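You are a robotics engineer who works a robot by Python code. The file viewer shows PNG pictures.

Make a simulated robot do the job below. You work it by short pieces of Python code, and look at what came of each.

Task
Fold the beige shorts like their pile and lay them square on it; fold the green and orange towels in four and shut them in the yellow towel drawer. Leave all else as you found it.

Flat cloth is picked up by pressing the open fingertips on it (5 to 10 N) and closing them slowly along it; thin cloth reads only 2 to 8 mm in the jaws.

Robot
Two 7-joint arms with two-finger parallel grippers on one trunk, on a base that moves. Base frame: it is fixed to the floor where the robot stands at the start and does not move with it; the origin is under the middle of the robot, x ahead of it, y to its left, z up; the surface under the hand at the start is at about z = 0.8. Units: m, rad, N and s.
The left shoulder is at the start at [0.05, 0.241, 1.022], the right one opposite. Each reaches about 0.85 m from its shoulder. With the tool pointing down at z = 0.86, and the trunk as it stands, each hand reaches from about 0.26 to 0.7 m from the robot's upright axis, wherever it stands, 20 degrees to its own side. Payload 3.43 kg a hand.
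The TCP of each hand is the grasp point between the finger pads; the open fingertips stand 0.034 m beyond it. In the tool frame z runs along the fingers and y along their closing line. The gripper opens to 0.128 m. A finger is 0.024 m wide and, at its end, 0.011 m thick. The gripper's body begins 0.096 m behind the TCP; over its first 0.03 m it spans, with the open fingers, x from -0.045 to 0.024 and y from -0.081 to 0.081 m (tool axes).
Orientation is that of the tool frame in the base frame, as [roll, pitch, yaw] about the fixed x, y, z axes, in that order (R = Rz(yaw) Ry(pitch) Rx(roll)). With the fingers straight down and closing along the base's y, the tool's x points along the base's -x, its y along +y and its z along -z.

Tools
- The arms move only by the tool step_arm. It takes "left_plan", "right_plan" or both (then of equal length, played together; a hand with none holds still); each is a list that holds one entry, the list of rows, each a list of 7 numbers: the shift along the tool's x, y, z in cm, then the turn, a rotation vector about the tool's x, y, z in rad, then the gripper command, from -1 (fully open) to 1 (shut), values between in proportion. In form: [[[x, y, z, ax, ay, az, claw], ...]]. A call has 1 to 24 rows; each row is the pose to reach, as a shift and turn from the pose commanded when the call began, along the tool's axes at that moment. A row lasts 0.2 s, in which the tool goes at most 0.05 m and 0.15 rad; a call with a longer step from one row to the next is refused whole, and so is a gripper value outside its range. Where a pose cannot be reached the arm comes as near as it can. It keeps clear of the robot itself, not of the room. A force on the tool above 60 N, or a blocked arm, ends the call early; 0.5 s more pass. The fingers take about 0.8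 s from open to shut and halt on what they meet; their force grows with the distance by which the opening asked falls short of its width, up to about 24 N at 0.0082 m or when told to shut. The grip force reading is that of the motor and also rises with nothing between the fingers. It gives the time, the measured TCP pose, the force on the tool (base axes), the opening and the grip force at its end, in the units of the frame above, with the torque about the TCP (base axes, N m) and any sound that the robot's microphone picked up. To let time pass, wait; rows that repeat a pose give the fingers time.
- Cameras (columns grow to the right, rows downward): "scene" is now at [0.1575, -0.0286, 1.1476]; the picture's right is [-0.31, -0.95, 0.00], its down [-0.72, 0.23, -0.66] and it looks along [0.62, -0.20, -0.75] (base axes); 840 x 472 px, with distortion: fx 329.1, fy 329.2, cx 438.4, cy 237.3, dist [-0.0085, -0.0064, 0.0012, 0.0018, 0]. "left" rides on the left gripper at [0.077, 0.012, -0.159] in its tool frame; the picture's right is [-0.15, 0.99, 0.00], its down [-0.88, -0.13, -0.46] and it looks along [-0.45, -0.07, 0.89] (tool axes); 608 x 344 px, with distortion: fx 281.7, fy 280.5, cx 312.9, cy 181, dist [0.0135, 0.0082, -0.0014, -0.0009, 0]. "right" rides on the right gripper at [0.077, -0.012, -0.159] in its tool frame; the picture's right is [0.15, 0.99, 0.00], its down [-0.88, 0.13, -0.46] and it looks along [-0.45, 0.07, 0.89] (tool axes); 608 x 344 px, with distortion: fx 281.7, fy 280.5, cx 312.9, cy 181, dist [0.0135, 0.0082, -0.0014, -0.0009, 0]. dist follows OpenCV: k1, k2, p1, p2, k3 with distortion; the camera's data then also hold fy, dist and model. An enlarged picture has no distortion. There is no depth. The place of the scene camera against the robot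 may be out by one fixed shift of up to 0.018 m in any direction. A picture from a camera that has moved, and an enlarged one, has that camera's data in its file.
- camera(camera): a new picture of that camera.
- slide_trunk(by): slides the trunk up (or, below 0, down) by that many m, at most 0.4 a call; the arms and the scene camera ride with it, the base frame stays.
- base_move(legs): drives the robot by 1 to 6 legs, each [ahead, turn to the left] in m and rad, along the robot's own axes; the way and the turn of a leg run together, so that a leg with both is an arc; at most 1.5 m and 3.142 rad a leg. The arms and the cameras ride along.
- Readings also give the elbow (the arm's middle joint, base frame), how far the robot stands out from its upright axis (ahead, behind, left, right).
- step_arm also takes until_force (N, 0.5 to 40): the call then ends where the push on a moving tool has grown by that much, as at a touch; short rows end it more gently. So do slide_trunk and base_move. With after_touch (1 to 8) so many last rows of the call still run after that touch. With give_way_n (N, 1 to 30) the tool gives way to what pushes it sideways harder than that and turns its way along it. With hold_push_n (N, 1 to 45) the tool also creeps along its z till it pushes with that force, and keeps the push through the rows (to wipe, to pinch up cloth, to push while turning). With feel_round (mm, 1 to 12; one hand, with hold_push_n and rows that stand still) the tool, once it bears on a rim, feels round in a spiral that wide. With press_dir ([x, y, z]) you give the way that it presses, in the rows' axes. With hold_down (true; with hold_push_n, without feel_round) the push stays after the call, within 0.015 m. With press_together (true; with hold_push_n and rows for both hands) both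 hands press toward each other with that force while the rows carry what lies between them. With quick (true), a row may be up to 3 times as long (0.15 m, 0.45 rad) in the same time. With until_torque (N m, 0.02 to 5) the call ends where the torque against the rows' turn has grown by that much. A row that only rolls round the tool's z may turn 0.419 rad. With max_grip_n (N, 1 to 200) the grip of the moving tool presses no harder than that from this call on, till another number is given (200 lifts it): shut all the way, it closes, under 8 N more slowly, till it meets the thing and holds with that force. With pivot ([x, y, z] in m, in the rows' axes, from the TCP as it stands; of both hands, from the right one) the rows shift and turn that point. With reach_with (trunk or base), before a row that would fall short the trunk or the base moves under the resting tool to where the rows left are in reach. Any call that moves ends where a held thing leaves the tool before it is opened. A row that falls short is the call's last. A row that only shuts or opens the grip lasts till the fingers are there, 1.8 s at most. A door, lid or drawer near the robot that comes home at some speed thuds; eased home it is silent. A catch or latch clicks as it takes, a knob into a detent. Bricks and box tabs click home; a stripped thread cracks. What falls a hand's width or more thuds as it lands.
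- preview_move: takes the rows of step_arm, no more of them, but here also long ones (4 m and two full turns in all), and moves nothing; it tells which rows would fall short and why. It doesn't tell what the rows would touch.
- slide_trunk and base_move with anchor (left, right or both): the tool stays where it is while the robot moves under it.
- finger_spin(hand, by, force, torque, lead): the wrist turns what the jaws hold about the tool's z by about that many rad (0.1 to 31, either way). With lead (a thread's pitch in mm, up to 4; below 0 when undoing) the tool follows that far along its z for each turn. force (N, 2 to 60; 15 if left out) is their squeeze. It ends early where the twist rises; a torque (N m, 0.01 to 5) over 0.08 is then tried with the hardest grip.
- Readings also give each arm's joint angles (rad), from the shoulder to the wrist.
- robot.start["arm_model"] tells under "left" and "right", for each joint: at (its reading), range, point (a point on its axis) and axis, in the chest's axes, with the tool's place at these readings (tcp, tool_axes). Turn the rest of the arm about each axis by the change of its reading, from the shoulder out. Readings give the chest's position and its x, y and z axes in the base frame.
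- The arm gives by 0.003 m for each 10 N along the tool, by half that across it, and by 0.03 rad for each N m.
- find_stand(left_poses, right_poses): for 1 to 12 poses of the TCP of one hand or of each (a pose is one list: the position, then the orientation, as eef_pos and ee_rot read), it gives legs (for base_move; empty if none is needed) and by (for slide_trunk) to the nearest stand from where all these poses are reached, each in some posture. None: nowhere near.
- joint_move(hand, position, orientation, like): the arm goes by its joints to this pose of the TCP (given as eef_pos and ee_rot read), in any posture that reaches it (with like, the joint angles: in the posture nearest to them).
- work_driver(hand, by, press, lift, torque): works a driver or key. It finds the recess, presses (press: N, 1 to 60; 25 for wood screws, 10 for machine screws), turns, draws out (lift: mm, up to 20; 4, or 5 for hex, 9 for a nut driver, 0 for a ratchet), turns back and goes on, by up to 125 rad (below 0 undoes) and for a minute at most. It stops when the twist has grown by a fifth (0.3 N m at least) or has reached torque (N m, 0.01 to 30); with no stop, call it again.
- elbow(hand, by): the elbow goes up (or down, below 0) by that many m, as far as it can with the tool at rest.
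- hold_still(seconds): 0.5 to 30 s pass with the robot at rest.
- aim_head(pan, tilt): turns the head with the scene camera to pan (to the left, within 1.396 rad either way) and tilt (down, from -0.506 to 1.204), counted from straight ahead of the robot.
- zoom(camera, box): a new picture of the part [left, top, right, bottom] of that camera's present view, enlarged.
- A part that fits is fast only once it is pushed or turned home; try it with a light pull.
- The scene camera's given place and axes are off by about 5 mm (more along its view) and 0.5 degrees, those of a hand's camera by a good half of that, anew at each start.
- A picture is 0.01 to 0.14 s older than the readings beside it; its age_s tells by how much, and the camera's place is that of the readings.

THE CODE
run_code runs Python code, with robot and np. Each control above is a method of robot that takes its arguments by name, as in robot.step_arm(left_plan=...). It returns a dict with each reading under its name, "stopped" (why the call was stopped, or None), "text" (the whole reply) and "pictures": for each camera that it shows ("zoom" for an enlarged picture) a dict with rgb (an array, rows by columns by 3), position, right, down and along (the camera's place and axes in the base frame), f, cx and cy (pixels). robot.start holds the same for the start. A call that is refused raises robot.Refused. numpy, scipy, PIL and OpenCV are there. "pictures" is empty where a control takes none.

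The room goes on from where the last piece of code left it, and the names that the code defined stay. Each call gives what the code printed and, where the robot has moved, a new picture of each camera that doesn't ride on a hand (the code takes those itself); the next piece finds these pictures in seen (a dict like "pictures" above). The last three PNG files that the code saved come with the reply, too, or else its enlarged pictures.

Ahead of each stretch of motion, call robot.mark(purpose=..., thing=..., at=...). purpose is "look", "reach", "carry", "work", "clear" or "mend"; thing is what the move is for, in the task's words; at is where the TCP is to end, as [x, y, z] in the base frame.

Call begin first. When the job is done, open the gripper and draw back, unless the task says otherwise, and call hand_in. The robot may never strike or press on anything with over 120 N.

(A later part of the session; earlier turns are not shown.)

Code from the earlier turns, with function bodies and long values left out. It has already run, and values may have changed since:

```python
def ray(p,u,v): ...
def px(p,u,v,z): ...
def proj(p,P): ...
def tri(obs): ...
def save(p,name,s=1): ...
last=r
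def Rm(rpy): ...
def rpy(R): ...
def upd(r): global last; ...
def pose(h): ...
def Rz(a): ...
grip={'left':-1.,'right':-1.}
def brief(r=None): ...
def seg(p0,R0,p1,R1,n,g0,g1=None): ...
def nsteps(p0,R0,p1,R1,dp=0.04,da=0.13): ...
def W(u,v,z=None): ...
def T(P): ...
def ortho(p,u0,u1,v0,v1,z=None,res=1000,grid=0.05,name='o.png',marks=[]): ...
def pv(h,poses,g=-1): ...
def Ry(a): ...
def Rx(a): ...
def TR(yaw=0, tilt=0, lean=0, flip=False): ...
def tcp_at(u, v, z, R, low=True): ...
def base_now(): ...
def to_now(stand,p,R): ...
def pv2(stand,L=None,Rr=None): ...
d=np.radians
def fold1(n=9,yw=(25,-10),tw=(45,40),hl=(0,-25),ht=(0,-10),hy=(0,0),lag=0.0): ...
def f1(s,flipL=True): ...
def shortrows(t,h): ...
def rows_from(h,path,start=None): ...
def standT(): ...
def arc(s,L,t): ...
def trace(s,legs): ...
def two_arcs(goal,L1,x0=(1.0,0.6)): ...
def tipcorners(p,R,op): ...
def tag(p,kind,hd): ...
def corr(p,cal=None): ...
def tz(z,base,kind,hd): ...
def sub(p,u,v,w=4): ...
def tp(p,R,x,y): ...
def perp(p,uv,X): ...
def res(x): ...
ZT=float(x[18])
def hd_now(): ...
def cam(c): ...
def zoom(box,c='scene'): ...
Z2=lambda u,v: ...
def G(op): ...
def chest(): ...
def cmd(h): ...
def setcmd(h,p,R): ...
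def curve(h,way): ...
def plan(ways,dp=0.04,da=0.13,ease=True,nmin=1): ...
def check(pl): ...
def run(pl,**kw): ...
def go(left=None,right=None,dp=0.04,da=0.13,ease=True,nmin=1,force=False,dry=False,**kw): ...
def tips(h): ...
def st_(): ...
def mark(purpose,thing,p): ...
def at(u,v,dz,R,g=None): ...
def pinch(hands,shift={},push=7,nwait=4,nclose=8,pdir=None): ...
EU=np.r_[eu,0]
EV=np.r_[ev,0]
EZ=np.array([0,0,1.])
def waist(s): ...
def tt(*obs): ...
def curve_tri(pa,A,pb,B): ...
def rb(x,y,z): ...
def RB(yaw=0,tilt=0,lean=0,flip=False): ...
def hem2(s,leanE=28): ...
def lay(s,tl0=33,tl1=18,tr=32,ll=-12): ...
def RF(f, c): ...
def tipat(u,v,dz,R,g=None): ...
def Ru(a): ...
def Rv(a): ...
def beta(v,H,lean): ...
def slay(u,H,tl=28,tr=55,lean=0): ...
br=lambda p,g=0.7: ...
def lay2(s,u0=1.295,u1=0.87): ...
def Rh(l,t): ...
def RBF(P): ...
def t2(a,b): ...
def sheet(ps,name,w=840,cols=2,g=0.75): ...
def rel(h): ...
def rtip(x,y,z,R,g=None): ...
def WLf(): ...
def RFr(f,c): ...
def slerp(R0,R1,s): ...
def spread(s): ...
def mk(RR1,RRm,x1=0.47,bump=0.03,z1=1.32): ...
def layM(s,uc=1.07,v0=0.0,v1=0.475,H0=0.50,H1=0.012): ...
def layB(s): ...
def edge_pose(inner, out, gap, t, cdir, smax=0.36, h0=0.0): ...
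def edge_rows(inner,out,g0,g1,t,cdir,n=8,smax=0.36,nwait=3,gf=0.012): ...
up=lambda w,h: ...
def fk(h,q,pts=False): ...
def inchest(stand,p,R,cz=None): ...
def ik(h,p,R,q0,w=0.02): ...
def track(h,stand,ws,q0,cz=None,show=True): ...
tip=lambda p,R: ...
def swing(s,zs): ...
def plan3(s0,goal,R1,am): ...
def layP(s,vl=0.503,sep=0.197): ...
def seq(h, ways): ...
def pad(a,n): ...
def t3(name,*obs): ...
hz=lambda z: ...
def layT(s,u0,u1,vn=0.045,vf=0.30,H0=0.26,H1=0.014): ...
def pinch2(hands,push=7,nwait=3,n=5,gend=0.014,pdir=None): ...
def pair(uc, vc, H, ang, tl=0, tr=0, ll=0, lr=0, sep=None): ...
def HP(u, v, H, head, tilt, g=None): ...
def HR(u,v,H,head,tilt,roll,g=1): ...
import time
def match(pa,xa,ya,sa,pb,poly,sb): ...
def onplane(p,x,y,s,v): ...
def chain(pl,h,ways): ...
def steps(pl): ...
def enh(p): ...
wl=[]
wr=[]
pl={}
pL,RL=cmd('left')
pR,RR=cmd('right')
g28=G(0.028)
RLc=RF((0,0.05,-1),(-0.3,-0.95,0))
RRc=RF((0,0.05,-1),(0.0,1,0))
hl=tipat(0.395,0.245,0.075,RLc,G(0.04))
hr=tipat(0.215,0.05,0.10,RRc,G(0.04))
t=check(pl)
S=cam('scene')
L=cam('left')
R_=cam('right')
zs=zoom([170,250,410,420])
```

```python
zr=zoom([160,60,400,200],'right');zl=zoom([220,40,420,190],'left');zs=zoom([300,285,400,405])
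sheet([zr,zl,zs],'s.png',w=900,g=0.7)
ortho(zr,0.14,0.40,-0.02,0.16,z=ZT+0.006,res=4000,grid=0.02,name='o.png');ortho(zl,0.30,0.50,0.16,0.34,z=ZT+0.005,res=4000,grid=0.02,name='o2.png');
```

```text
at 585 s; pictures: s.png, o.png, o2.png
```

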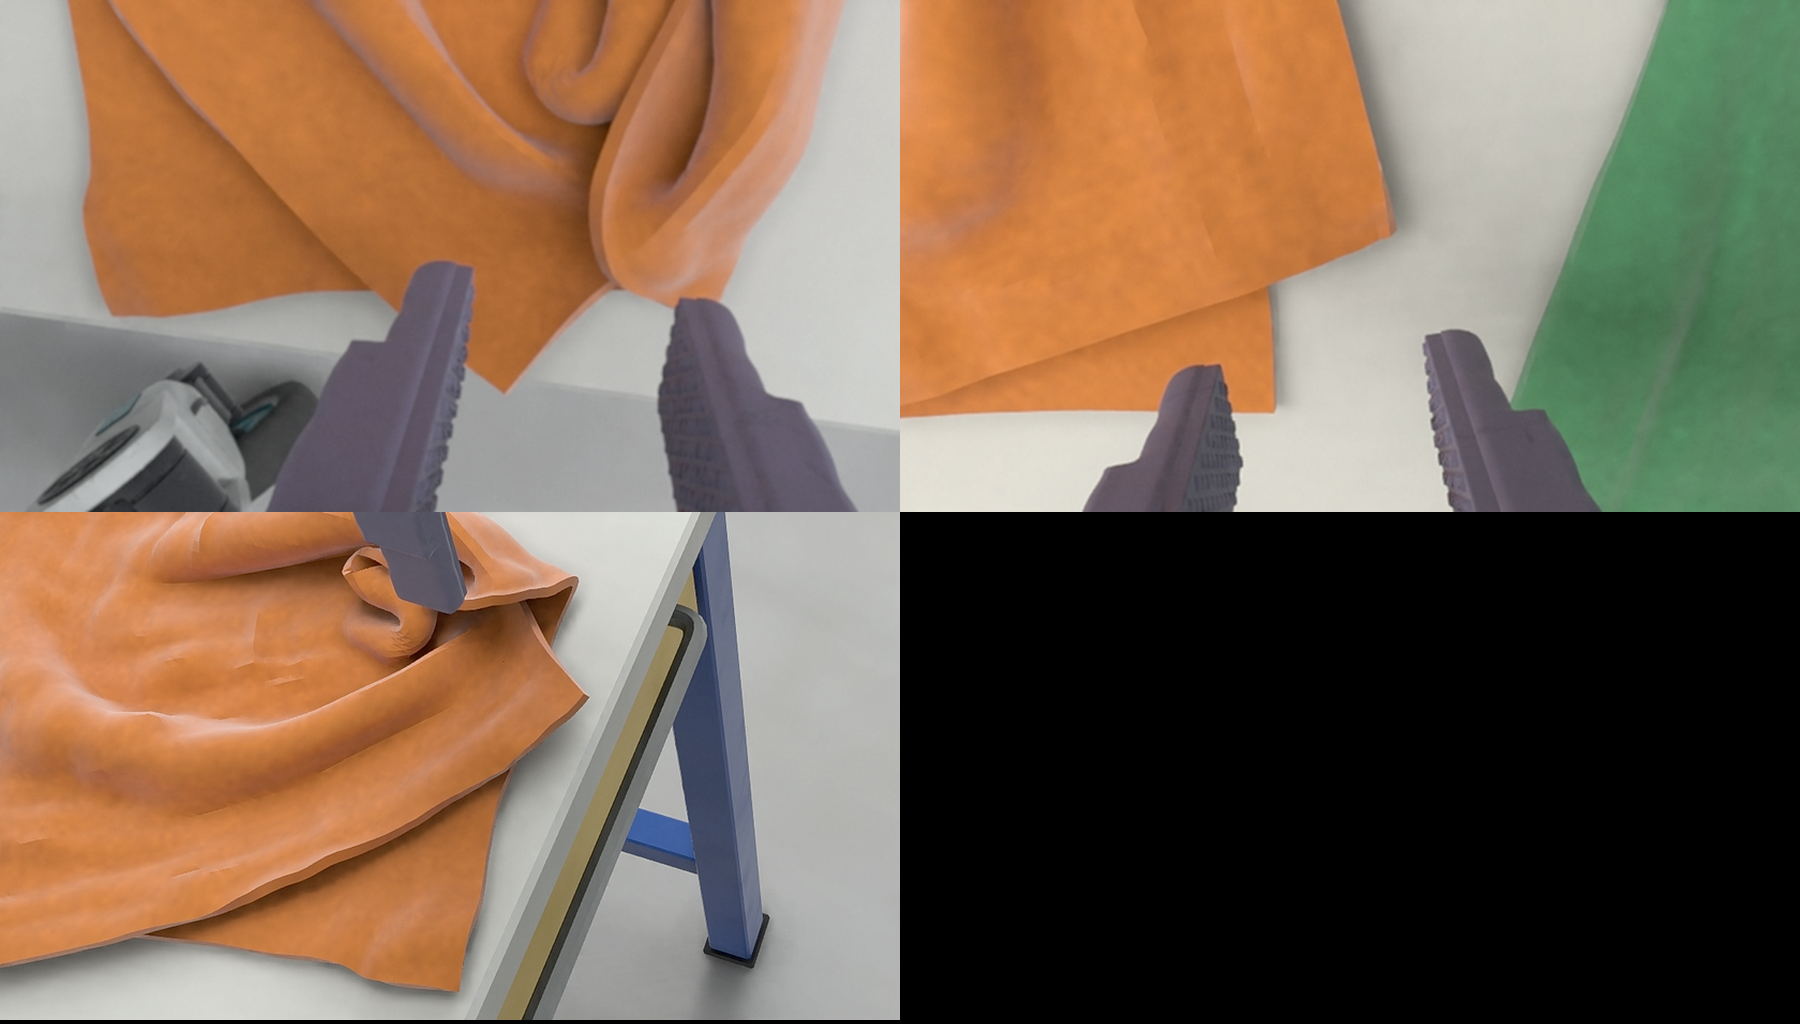

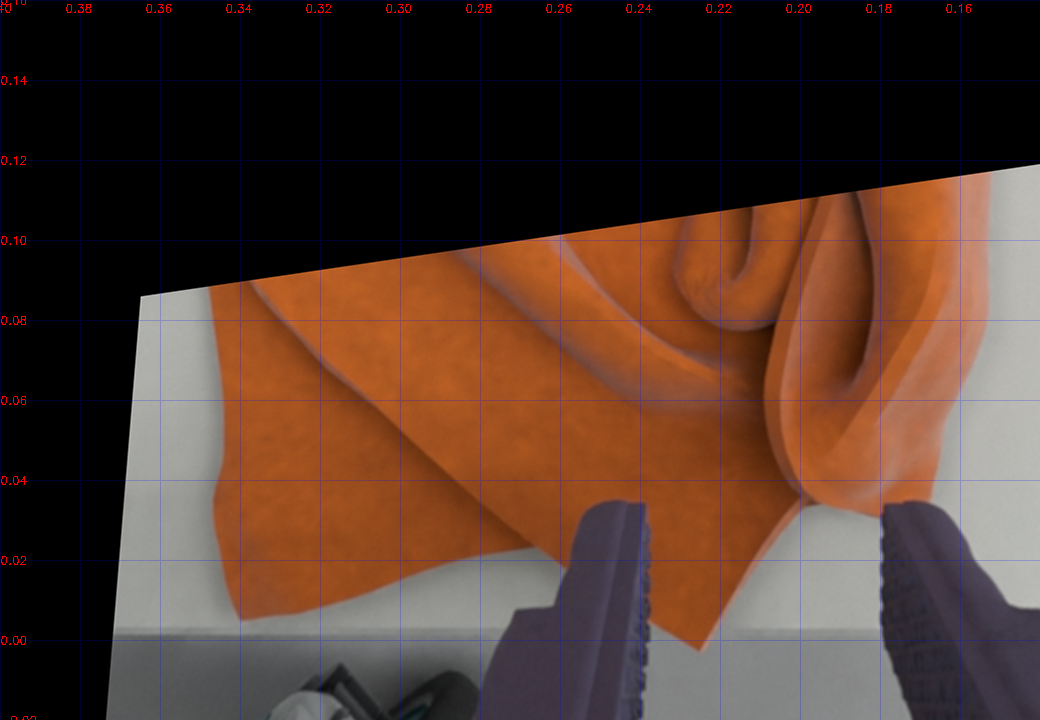

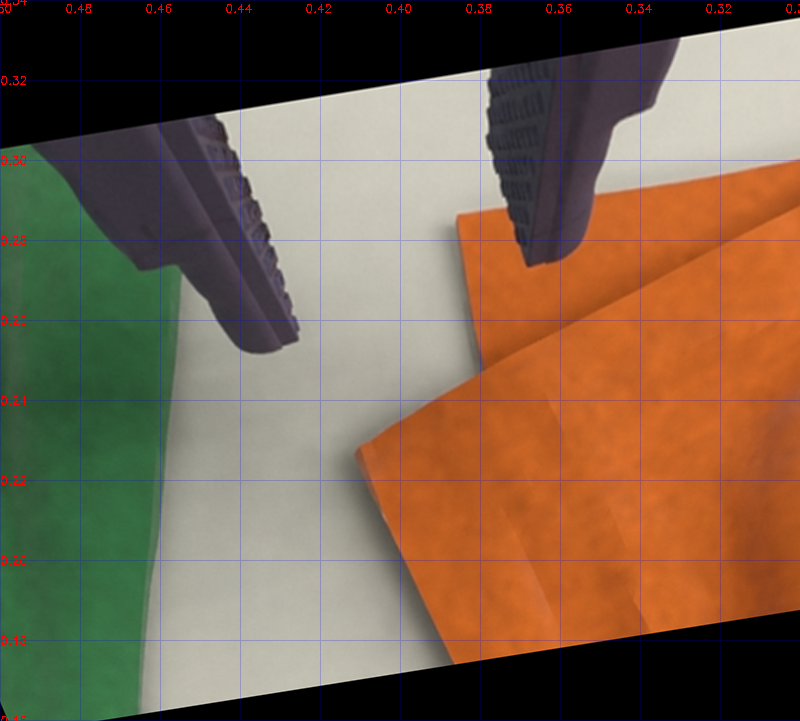

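```python
outL=np.array([0.985,-0.17]);outR=np.array([0.98,-0.19])
innL=np.array([0.384,0.275])-outL*0.035;innR=np.array([0.346,0.024])-outR*0.036
cL=(-0.17,-0.985,0);cR=(0.19,0.98,0)
eL=edge_pose(innL,outL,0.046,0.005,cL);eR=edge_pose(innR,outR,0.046,0.005,cR)
print(np.round(innL,3),np.round(innR,3))
sd=standT()
for nm,ways in {'dir2':[(0.36,0.25,8,-5,12,8),(0.38,0.50,5,-22,30,18),(0.43,0.47,5,-22,30,15),(0.30,0.35,10,-15,30,18),(0.15,0.22,14,-8,32,25),(0.28,0.13,8,-8,35,20),(0.385,0.015,0,-10,35,15)]}.items():
    Ls=[eL];Rs=[eR]
    for u,H,tl,tr,ll,lr in ways:
        a,b=pair(u,0.175,H,d(-90),d(tl),d(tr),d(ll),d(lr),sep=0.255);Ls.append(a);Rs.append(b)
    track('left',sd,Ls,last['left_joint angles']);track('right',sd,Rs,last['right_joint angles'])
    go(left=Ls,right=Rs,dry=True)
```

```text
[0.35  0.281] [0.311 0.031]
  l [ 1.31  0.75 -1.64  1.52 -1.78  1.22 -1.31] 0.0 elbow [ 0.28  0.44 -0.06] wrist [ 0.5   0.24 -0.14]
  l [ 1.71  0.83 -1.46  1.67 -1.62  1.58 -1.44] 0.0 elbow [0.27 0.46 0.03] wrist [0.48 0.25 0.1 ]
  l [ 2.05  0.84 -1.21  1.42 -1.39  1.79 -1.57] 0.0 elbow [0.24 0.46 0.11] wrist [0.41 0.33 0.32]
  l [ 2.01  1.03 -1.19  1.62 -1.34  1.78 -1.55] 0.0 elbow [0.21 0.5  0.08] wrist [0.38 0.36 0.29]
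  l [ 1.78  0.83 -1.34  1.66 -1.64  1.45 -1.39] 0.0 elbow [0.27 0.46 0.05] wrist [0.46 0.25 0.16]
  l [ 1.57  0.44 -1.49  1.28 -1.93  1.13 -1.32] 0.0 elbow [0.34 0.36 0.  ] wrist [0.55 0.15 0.02]
  l [ 1.38  0.91 -1.53  1.75 -1.98  0.91 -1.29] 0.0 elbow [ 0.25  0.47 -0.04] wrist [ 0.46  0.26 -0.07]
  l [ 1.15  1.15 -1.62  1.76 -1.78  0.57 -1.66] 0.0 elbow [ 0.18  0.52 -0.06] wrist [ 0.41  0.36 -0.18]
  r [ 1.35  0.13 -1.8   1.68 -1.9   1.39  0.58] 0.0 elbow [ 0.35 -0.26 -0.07] wrist [ 0.36  0.03 -0.14]
  r [ 1.76  0.06 -1.43  1.75 -1.52  1.74  0.83] 0.0 elbow [ 0.35 -0.24  0.06] wrist [0.33 0.06 0.1 ]
  r [ 2.24  0.01 -1.12  1.54 -1.4   1.94  0.71] 0.0 elbow [ 0.29 -0.23  0.2 ] wrist [0.23 0.04 0.32]
  r [ 2.22 -0.06 -1.12  1.6  -1.37  1.89  0.87] 0.0 elbow [ 0.29 -0.2   0.19] wrist [0.21 0.07 0.29]
  r [ 1.96  0.19 -1.35  1.81 -1.54  1.79  0.72] 0.0 elbow [ 0.33 -0.28  0.12] wrist [0.31 0.01 0.18]
  r [ 1.76  0.36 -1.65  1.73 -1.85  1.62  0.48] 0.0 elbow [ 0.34 -0.33  0.06] wrist [ 0.42 -0.04  0.05]
  r [ 1.6   0.15 -1.71  1.85 -1.92  1.61  0.84] 0.0 elbow [ 0.36 -0.27  0.01] wrist [ 0.34  0.03 -0.04]
  r [ 1.35 -0.05 -1.86  1.78 -2.14  1.5   1.07] 0.0 elbow [ 0.35 -0.21 -0.07] wrist [ 0.27  0.08 -0.14]
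50 rows: every row is in reach
at 585 s; pictures: scene
```

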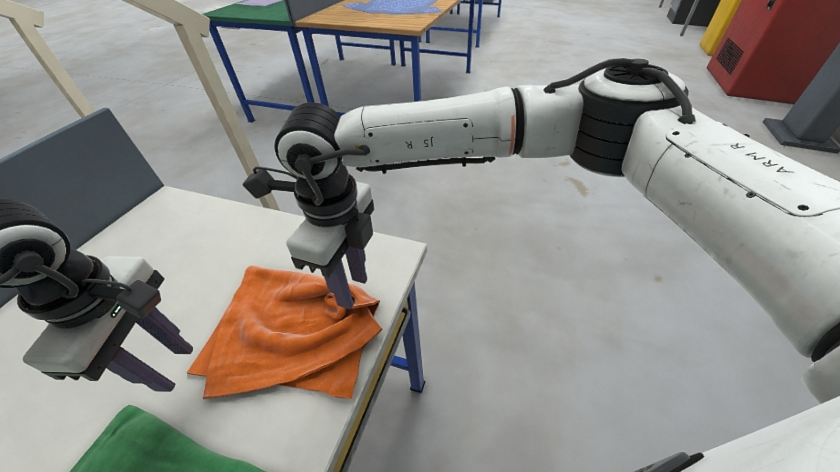

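```python
up=lambda e,dz:(e[0]+EZ*dz,e[1],e[2])
mark('mend','orange towel',eL[0])
go(left=[up(eL,0.045),up(eL,0.005)],right=[up(eR,0.06),up(eR,0.005)],dp=0.022);st_()
za=zoom([200,90,420,220],'left');zb=zoom([200,90,420,220],'right')
sheet([za,zb],'s.png',w=900,g=0.75)
```

```text
t 587.8 stand [ 0.6105 -0.2384 -0.8486] chest z 1.2154
  left tip [0.3716 0.2776 0.8072] F [-1.0, -0.7, 0.4] open 0.0461 ff 0.2 q [1.304, 0.749, -1.621, 1.515, -1.78, 1.237, -1.318]
  right tip [0.3331 0.0251 0.8044] F [0.4, -0.9, 1.0] open 0.0448 ff 0.1 q [1.37, 0.129, -1.813, 1.679, -1.88, 1.386, 0.572]
at 588 s; pictures: scene, s.png
```

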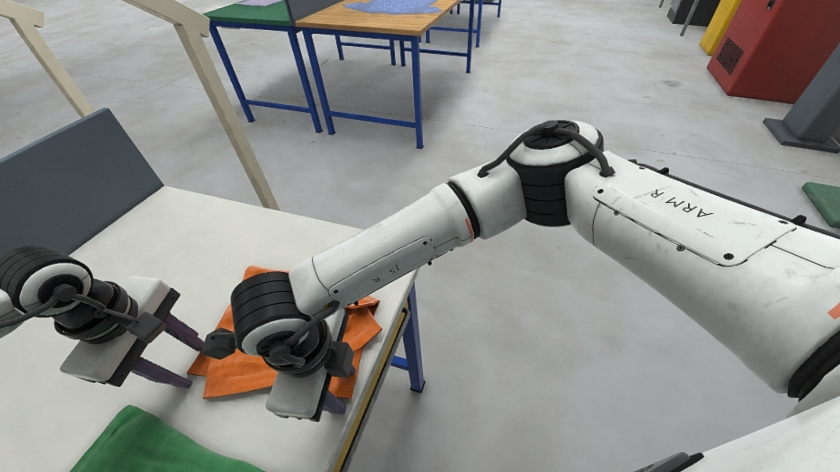

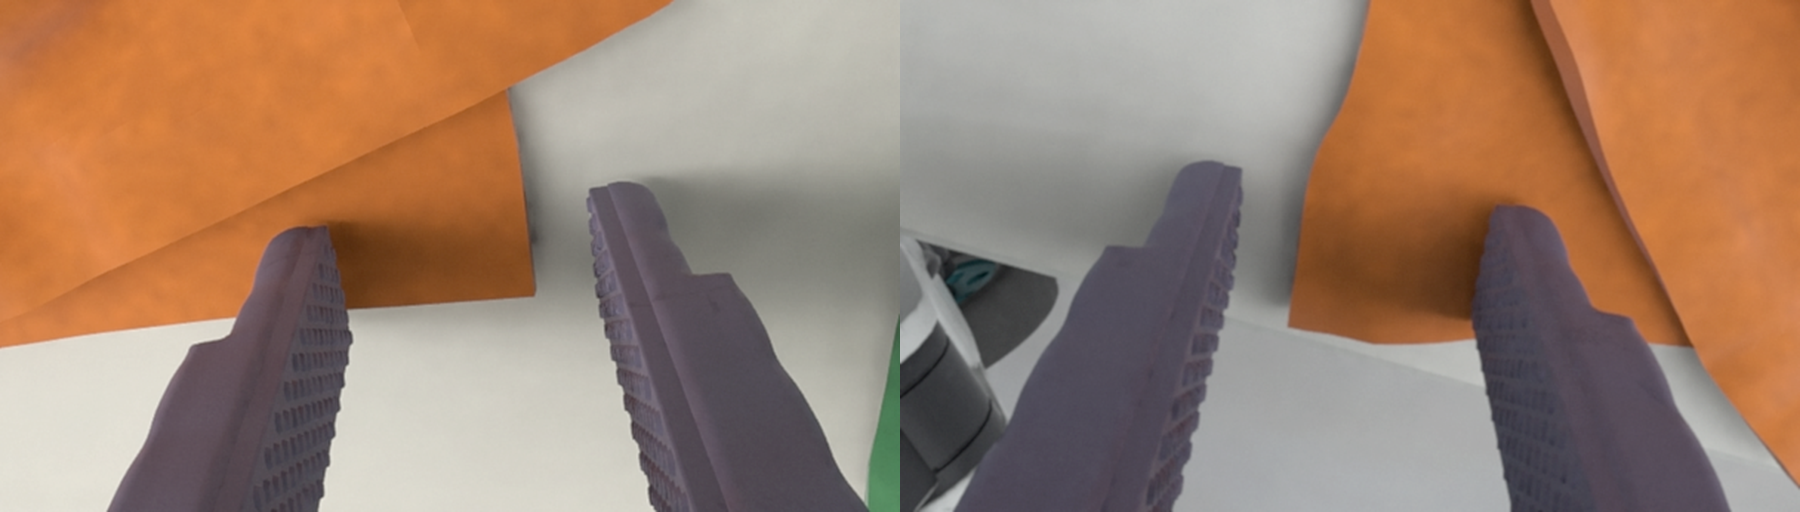

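```python
PL=[up(e,0.004) for e in edge_rows(innL,outL,0.046,0.013,0.005,cL,n=7,smax=0.25)]
PR=[up(e,0.004) for e in edge_rows(innR,outR,0.046,0.013,0.005,cR,n=7,smax=0.25)]
print(check({'left':PL,'right':PR}))
mark('mend','orange towel',PL[-1][0])
run({'left':PL,'right':PR},hold_push_n=8);st_()
za=zoom([200,90,420,220],'left');zb=zoom([200,90,420,220],'right');zs=zoom([140,300,400,450])
sheet([za,zb,zs],'s.png',w=900,g=0.75)
```

```text
every row is in reach
t 595.1 stand [ 0.6105 -0.2384 -0.8486] chest z 1.2155
  left tip [0.3559 0.2796 0.8037] F [-0.5, 4.2, 8.2] open 0.0043 ff 24.3 q [1.255, 0.813, -1.602, 1.592, -1.869, 1.079, -1.281]
  right tip [0.318  0.0276 0.8034] F [-0.6, 4.4, 7.9] open 0.0061 ff 6.1 q [1.391, 0.079, -1.876, 1.7, -1.995, 1.435, 0.675]
at 595 s; pictures: scene, s.png
```

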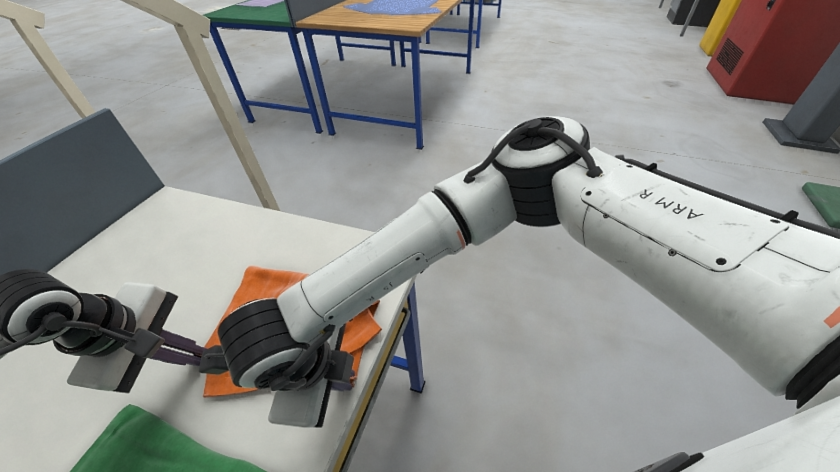

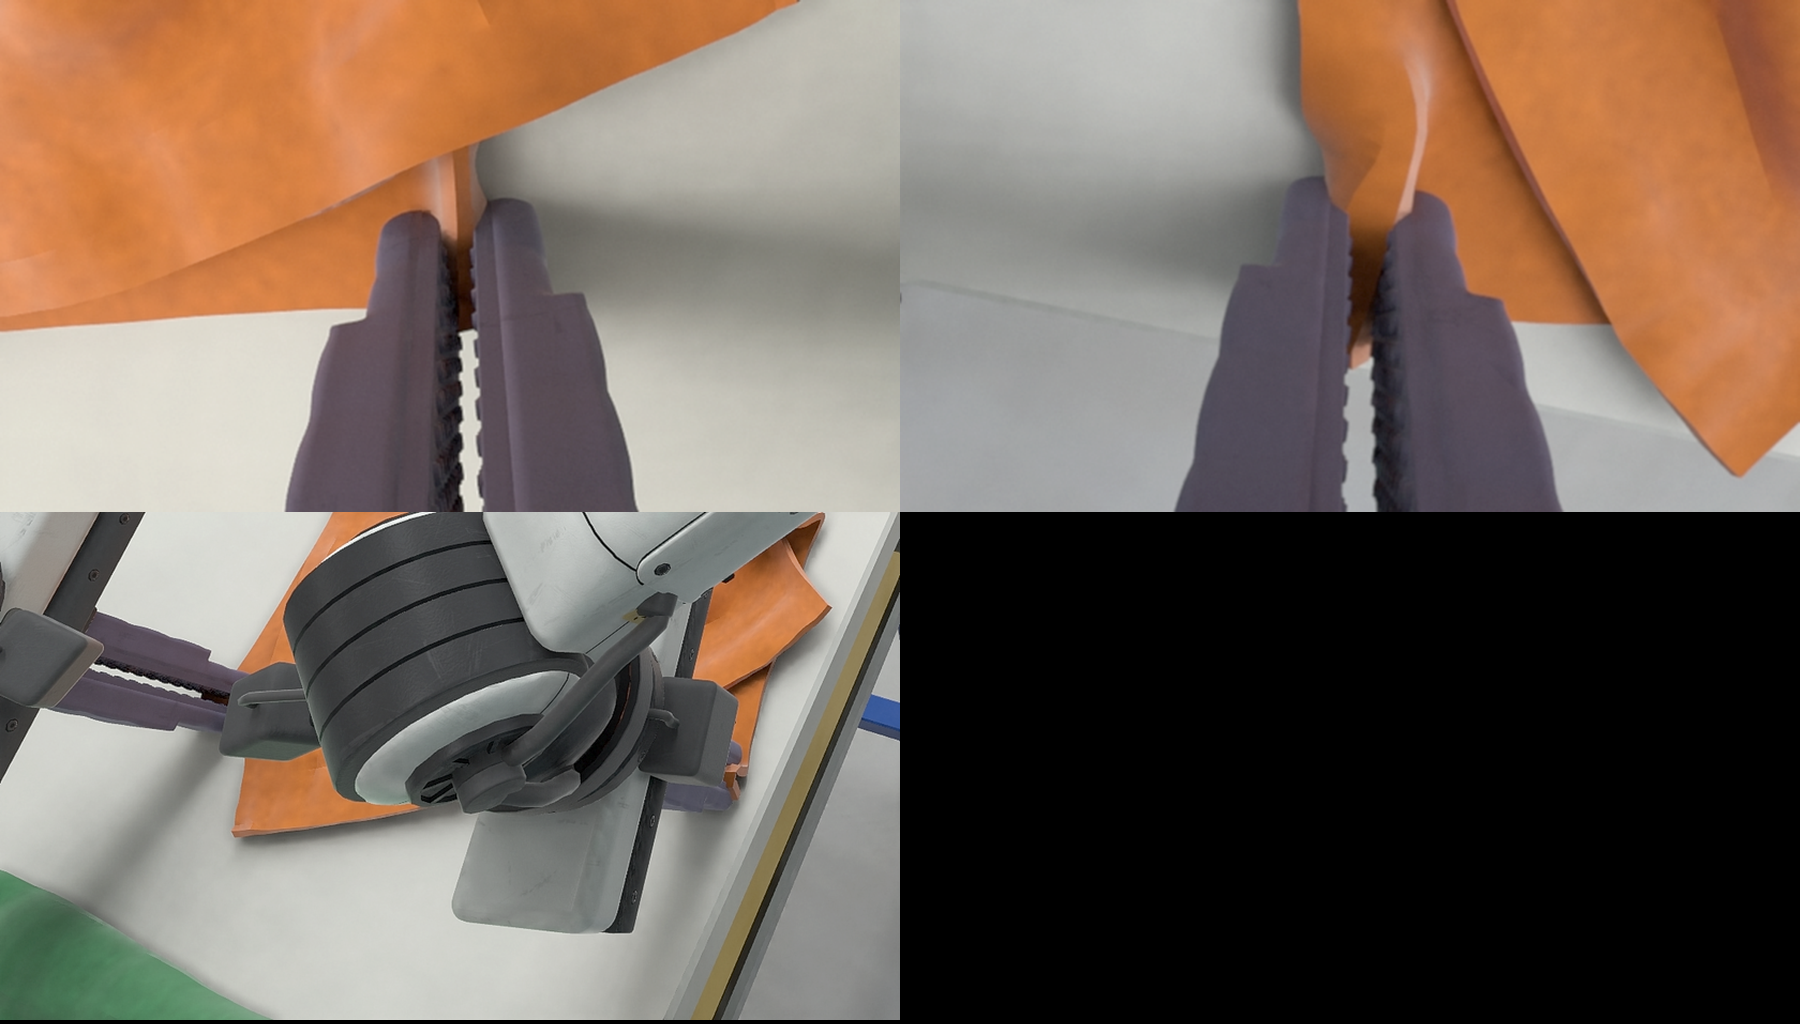

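```python
grip['left']=grip['right']=1.0
tL=T(tip(*cmd('left')));tR=T(tip(*cmd('right')));print(tL,tR,np.linalg.norm(tL-tR))
SEPO=0.25
pL,RL=cmd('left');pR,RR=cmd('right')
Ls=[(pL+EZ*0.05-EU*0.01,RL,1)];Rs=[(pR+EZ*0.05-EU*0.01+EV*0.003,RR,1)]
for u,vc,H,an,tl,tr,ll,lr in[(0.30,0.168,0.24,-86,6,-8,18,13),(0.35,0.178,0.43,-89,5,-18,27,17),(0.42,0.18,0.52,-90,5,-22,30,16)]:
    a,b=pair(u,vc,H,d(an),d(tl),d(tr),d(ll),d(lr),sep=SEPO);Ls.append(a);Rs.append(b)
go(left=Ls,right=Rs,dp=0.028,dry=True)
mark('mend','orange towel',Rs[-1][0])
go(left=Ls,right=Rs,dp=0.028);st_()
time.sleep(2)
S=cam('scene');L=cam('left');R_=cam('right');sheet([S,L,R_],'s.png')
```

```text
[0.3559 0.2796 0.8037] [0.3179 0.0274 0.8034] 0.2550417726487837
20 rows: right hand would fall short: row 20 (row 20: the arm would meet the robot's body; short by 0.009 m and 0.0 rad; no clear posture reaches the last pose from here; it does with the base -0.1 m ahead and 0.0 to the left; it does with the tool turned by [0.244, -0.07, 0.087] rad about the base axes; with reach_with the robot looks for a place from which the rows are in reach)
PREVIEW right hand would fall short: row 20 (row 20: the arm would meet the robot's body; short by 0.009 m and 0.0 rad; no clear posture reaches the last pose from here; it does with the base -0.1 m ahead and 0.0 to the left; it does with the tool turned by [0.244, -0.07, 0.087] rad about the base axes; with reach_with the robot looks for a place from which the rows are in reach)
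Traceback (most recent call last):
  File "code246", line 10, in <module>
    go(left=Ls,right=Rs,dp=0.028);st_()
    ~~^^^^^^^^^^^^^^^^^^^^^^^^^^^
  File "code21", line 57, in go
    if not force: raise RuntimeError('not in reach')
                  ^^^^^^^^^^^^^^^^^^^^^^^^^^^^^^^^^^
RuntimeError: not in reach
at 595 s; pictures: scene
```

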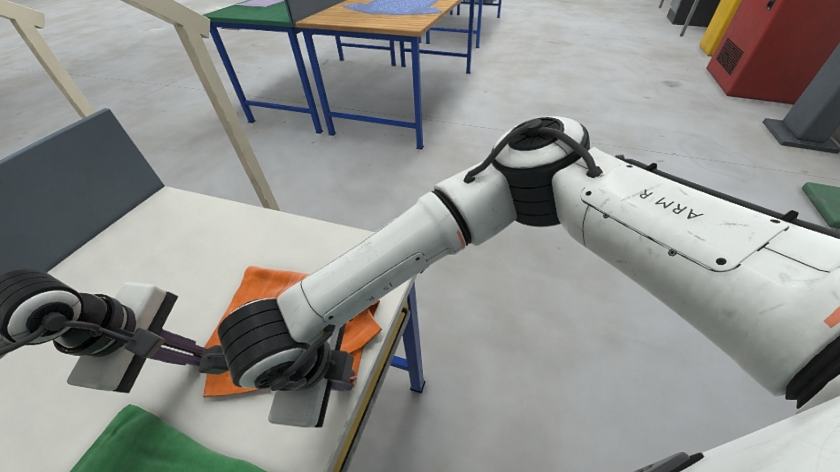

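```python
Ls=[(pL+EZ*0.05-EU*0.01,RL,1)];Rs=[(pR+EZ*0.05-EU*0.01+EV*0.003,RR,1)]
for u,vc,H,an,tl,tr,ll,lr in[(0.30,0.168,0.24,-86,6,-8,18,13),(0.35,0.178,0.42,-89,5,-15,27,14),(0.41,0.182,0.505,-90,5,-18,30,11)]:
    a,b=pair(u,vc,H,d(an),d(tl),d(tr),d(ll),d(lr),sep=SEPO);Ls.append(a);Rs.append(b)
track('right',standT(),Rs,last['right_joint angles'])
go(left=Ls,right=Rs,dp=0.028,dry=True)
mark('mend','orange towel',Rs[-1][0])
go(left=Ls,right=Rs,dp=0.028);st_()
time.sleep(2)
S=cam('scene');L=cam('left');R_=cam('right');sheet([S,L,R_],'s.png')
```

```text
r [ 1.48  0.12 -1.8   1.76 -1.91  1.5   0.65] 0.0 elbow [ 0.36 -0.26 -0.03] wrist [ 0.35  0.03 -0.1 ]
  r [ 1.76  0.23 -1.49  1.84 -1.63  1.68  0.66] 0.0 elbow [ 0.35 -0.29  0.06] wrist [0.35 0.01 0.08]
  r [ 2.08  0.08 -1.23  1.62 -1.4   1.87  0.7 ] 0.0 elbow [ 0.32 -0.25  0.16] wrist [0.29 0.03 0.26]
  r [ 2.26 -0.06 -1.12  1.37 -1.3   1.93  0.71] 0.0 elbow [ 0.28 -0.2   0.2 ] wrist [0.25 0.06 0.34]
19 rows: every row is in reach
t 599.5 stand [ 0.6105 -0.2384 -0.8486] chest z 1.216
  left tip [0.4109 0.3017 1.2999] F [-2.5, -1.6, -0.7] open 0.0043 ff 23.9 q [2.049, 0.916, -1.173, 1.463, -1.372, 1.829, -1.592]
  right tip [0.4101 0.0489 1.2962] F [0.5, 1.1, 0.3] open 0.0045 ff 24.4 q [2.409, -0.021, -1.333, 1.358, -1.121, 1.773, 0.639]
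at 602 s; pictures: scene, s.png
```

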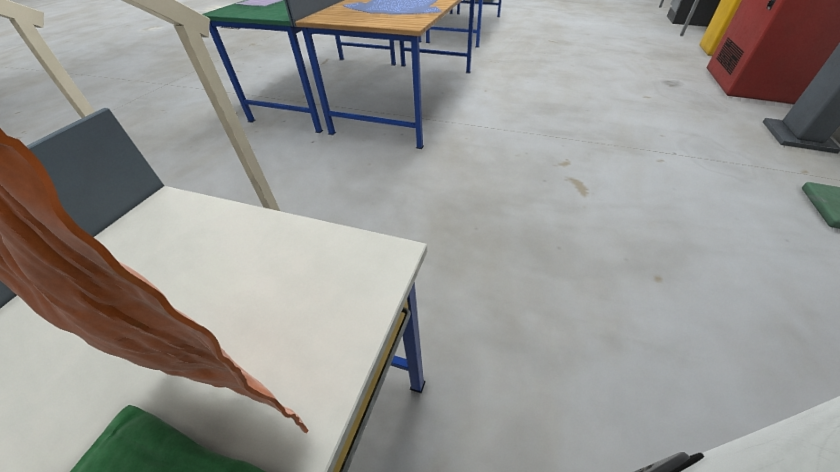

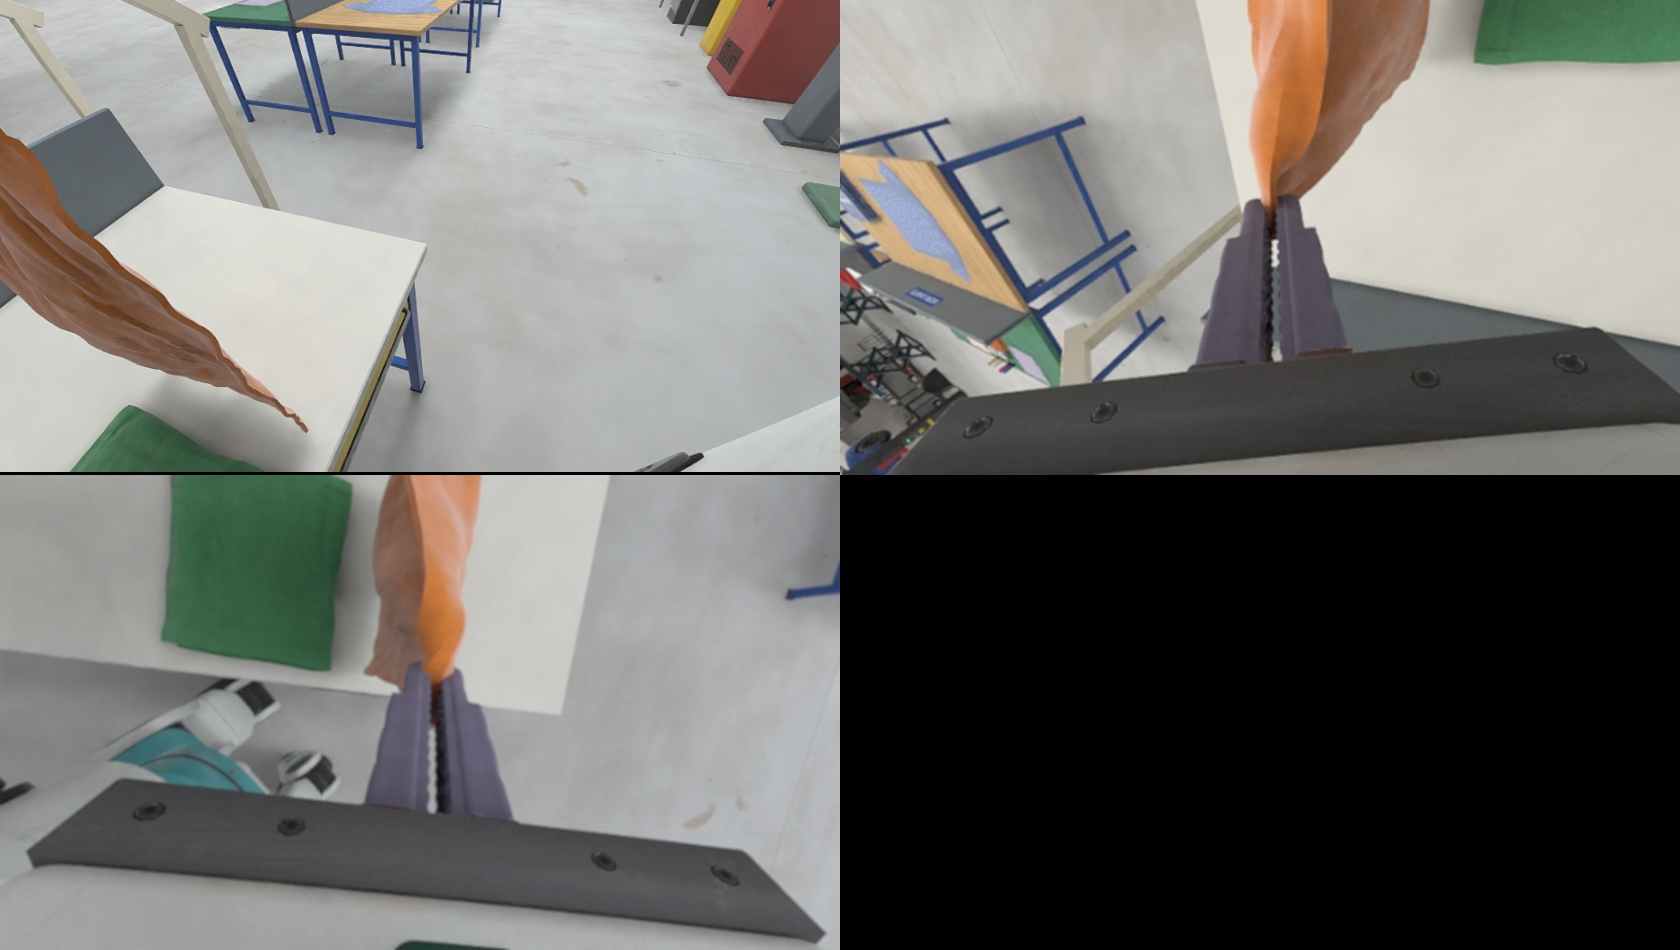

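```python
S=cam('scene');R_=cam('right');L=cam('left')
z1=zoom([120,320,340,450]);z2=zoom([230,0,380,160],'right');z3=zoom([300,0,480,140],'left')
sheet([z1,z2,z3],'s.png',w=900,g=0.7);s1=900/z1['rgb'].shape[1];s2=900/z2['rgb'].shape[1];s3=900/z3['rgb'].shape[1]
t3('near',(S,306,432,1),(R_,365,197,840/608))
```

```text
near [0.4102 0.0379 0.0441] [0.0073 0.0073]
at 603 s; pictures: s.png
```

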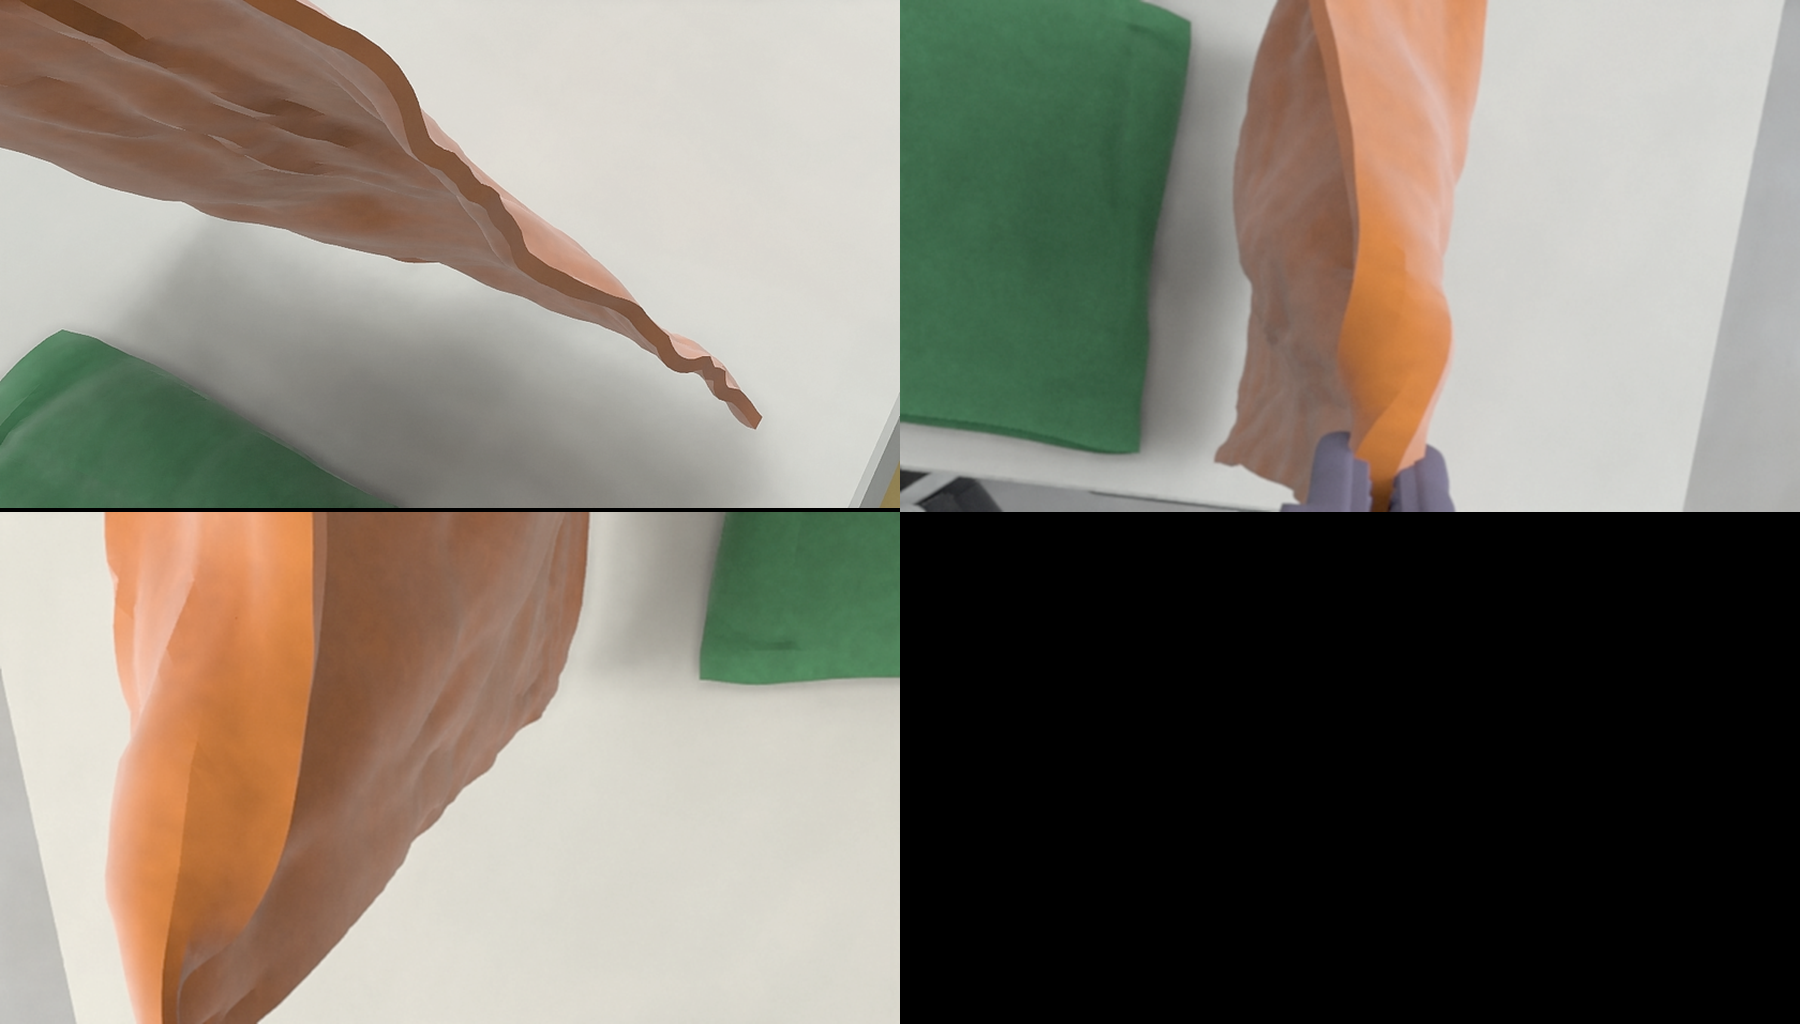

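```python
Ls=[];Rs=[]
for u,H,tl,tr,ll,lr in[(0.41,0.468,5,-18,30,11),(0.335,0.425,8,-16,30,14),(0.24,0.325,11,-11,30,18),(0.152,0.222,14,-8,32,22)]:
    a,b=pair(u,0.182,H,d(-90),d(tl),d(tr),d(ll),d(lr),sep=0.254);Ls.append(a);Rs.append(b)
go(left=Ls,right=Rs,dp=0.025,dry=True)
mark('work','orange towel',Rs[-1][0])
go(left=Ls,right=Rs,dp=0.025);st_()
S=cam('scene');L=cam('left');R_=cam('right');sheet([S,L,R_],'s.png')
ortho(S,0.05,0.6,-0.05,0.42,z=ZT+0.004,res=1800,name='o.png');
```

```text
16 rows: every row is in reach
t 606.6 stand [ 0.6105 -0.2384 -0.8486] chest z 1.2152
  left tip [0.1498 0.2977 1.0195] F [-3.6, -0.4, -0.3] open 0.0043 ff 23.7 q [1.567, 0.449, -1.478, 1.262, -1.923, 1.124, -1.349]
  right tip [0.1514 0.0449 1.019 ] F [1.3, 0.7, 0.0] open 0.0045 ff 24.1 q [1.918, 0.326, -1.833, 1.672, -1.67, 1.436, 0.463]
at 607 s; pictures: scene, s.png, o.png
```

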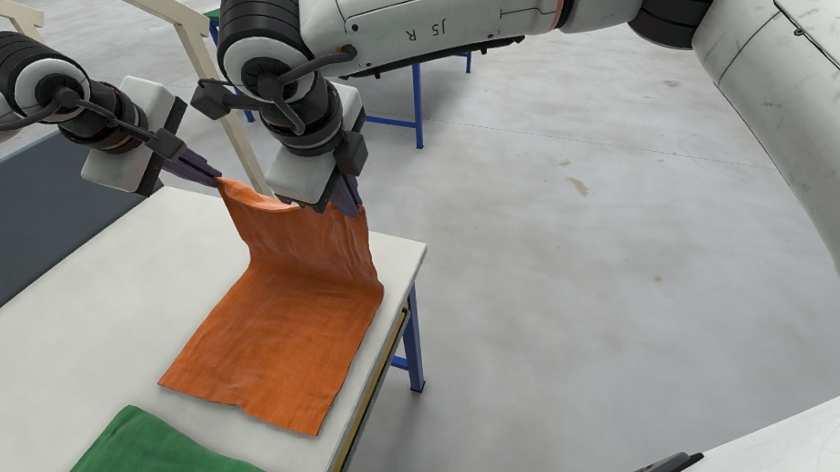

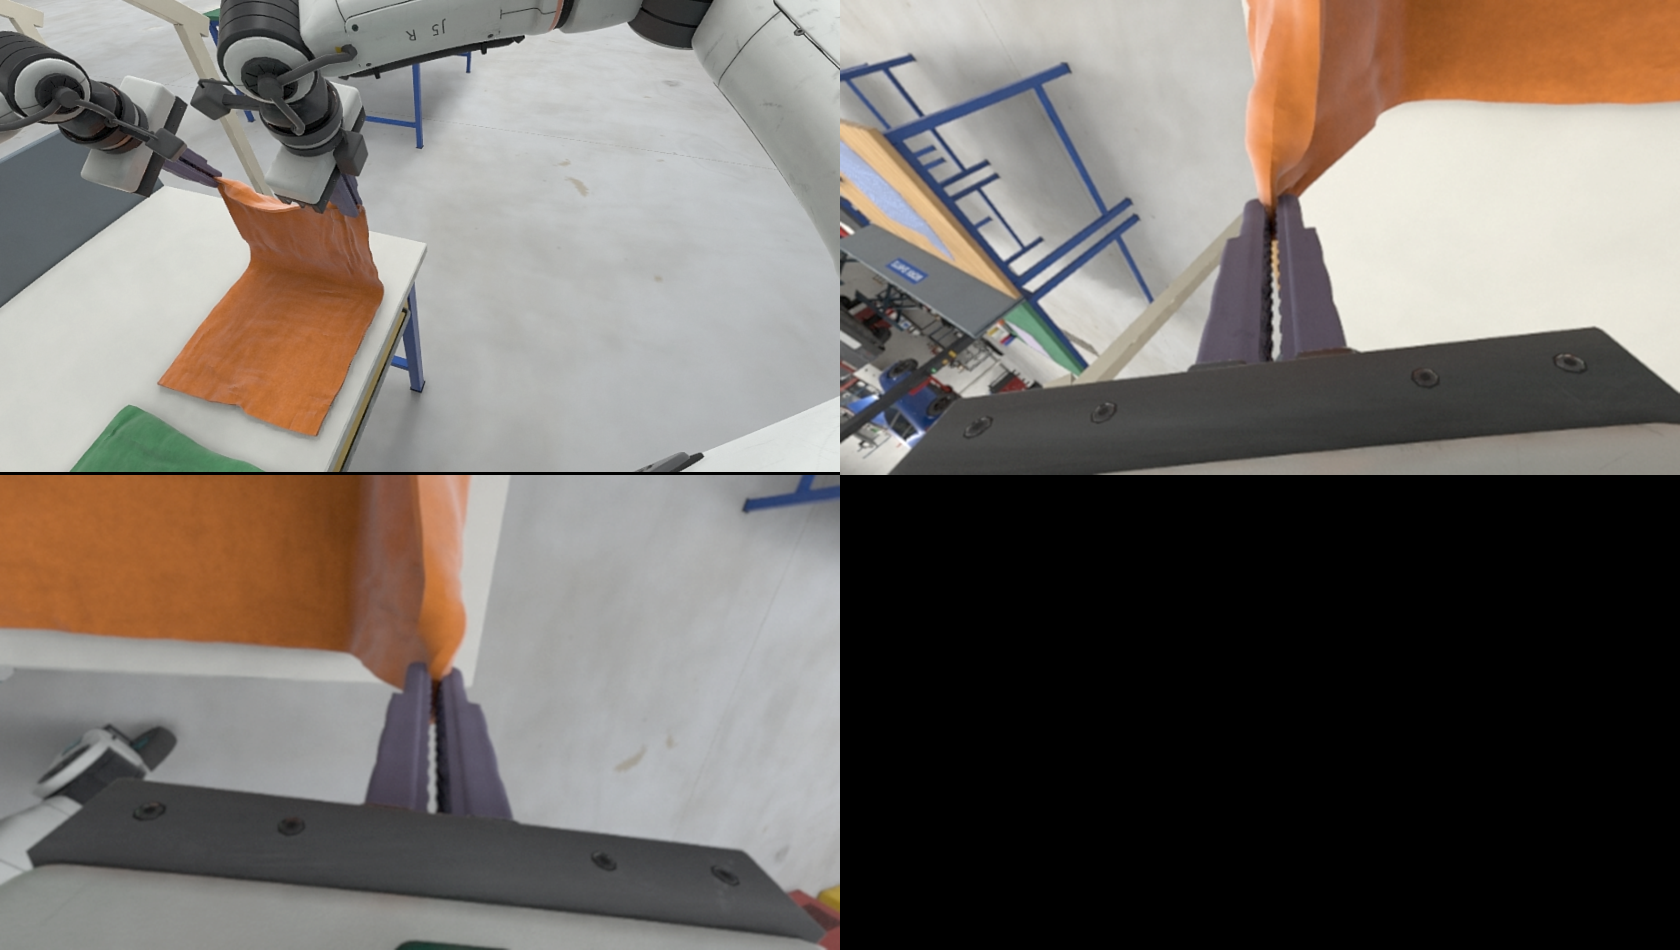

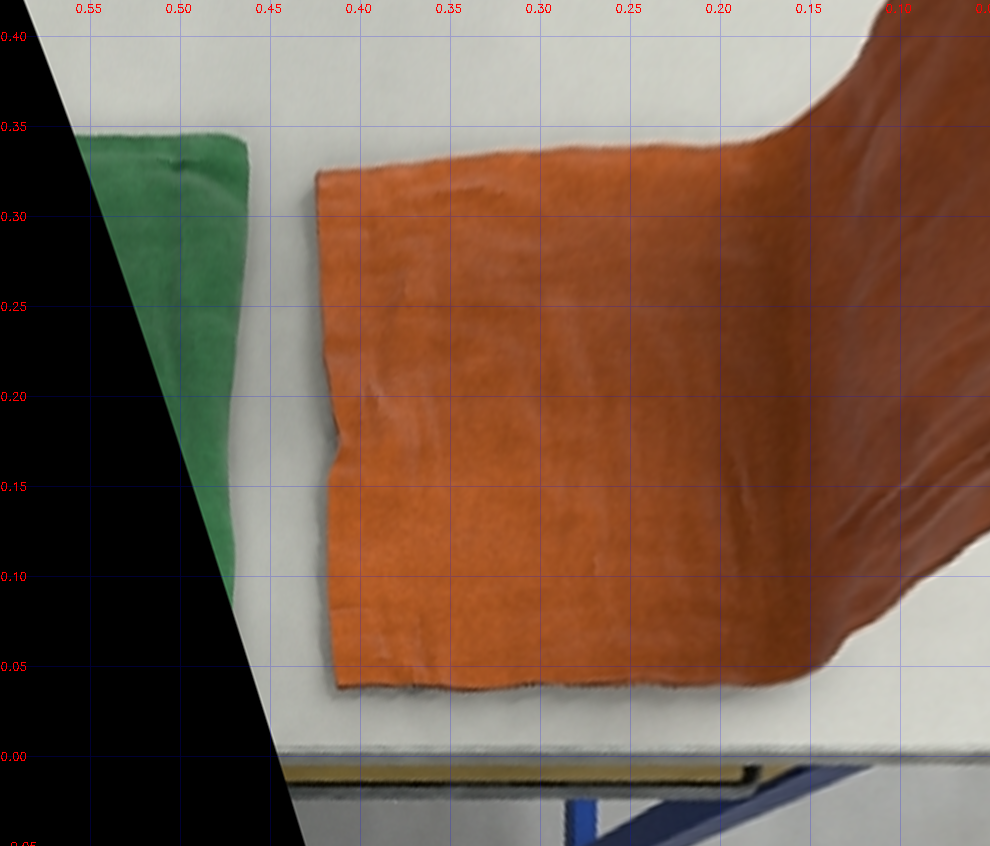

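```python
Ls=[];Rs=[]
for u,vc,H,an,tl,tr,ll,lr in[(0.215,0.181,0.185,-89.5,11,-8,33,21),(0.285,0.18,0.125,-88.5,7,-8,34,20),(0.345,0.179,0.05,-87.5,3,-9,35,17)]:
    a,b=pair(u,vc,H,d(an),d(tl),d(tr),d(ll),d(lr),sep=0.256);Ls.append(a);Rs.append(b)
mark('work','orange towel',Rs[-1][0])
go(left=Ls,right=Rs,dp=0.022);st_()
S=cam('scene');L=cam('left');R_=cam('right');sheet([S,L,R_],'s.png')
ortho(L,0.1,0.5,0.15,0.42,z=ZT+0.004,res=2500,name='o.png');ortho(R_,0.1,0.5,-0.04,0.2,z=ZT+0.004,res=2500,name='o2.png');
```

```text
t 609.6 stand [ 0.6105 -0.2384 -0.8486] chest z 1.2154
  left tip [0.3484 0.3028 0.8489] F [-2.6, -1.7, -0.2] open 0.0043 ff 24.1 q [1.175, 1.075, -1.538, 1.792, -1.986, 0.703, -1.388]
  right tip [0.3397 0.0413 0.8473] F [-0.2, 0.2, 0.4] open 0.0045 ff 24.5 q [1.627, -0.03, -1.981, 1.806, -1.932, 1.316, 1.021]
at 610 s; pictures: scene, s.png, o.png, o2.png
```

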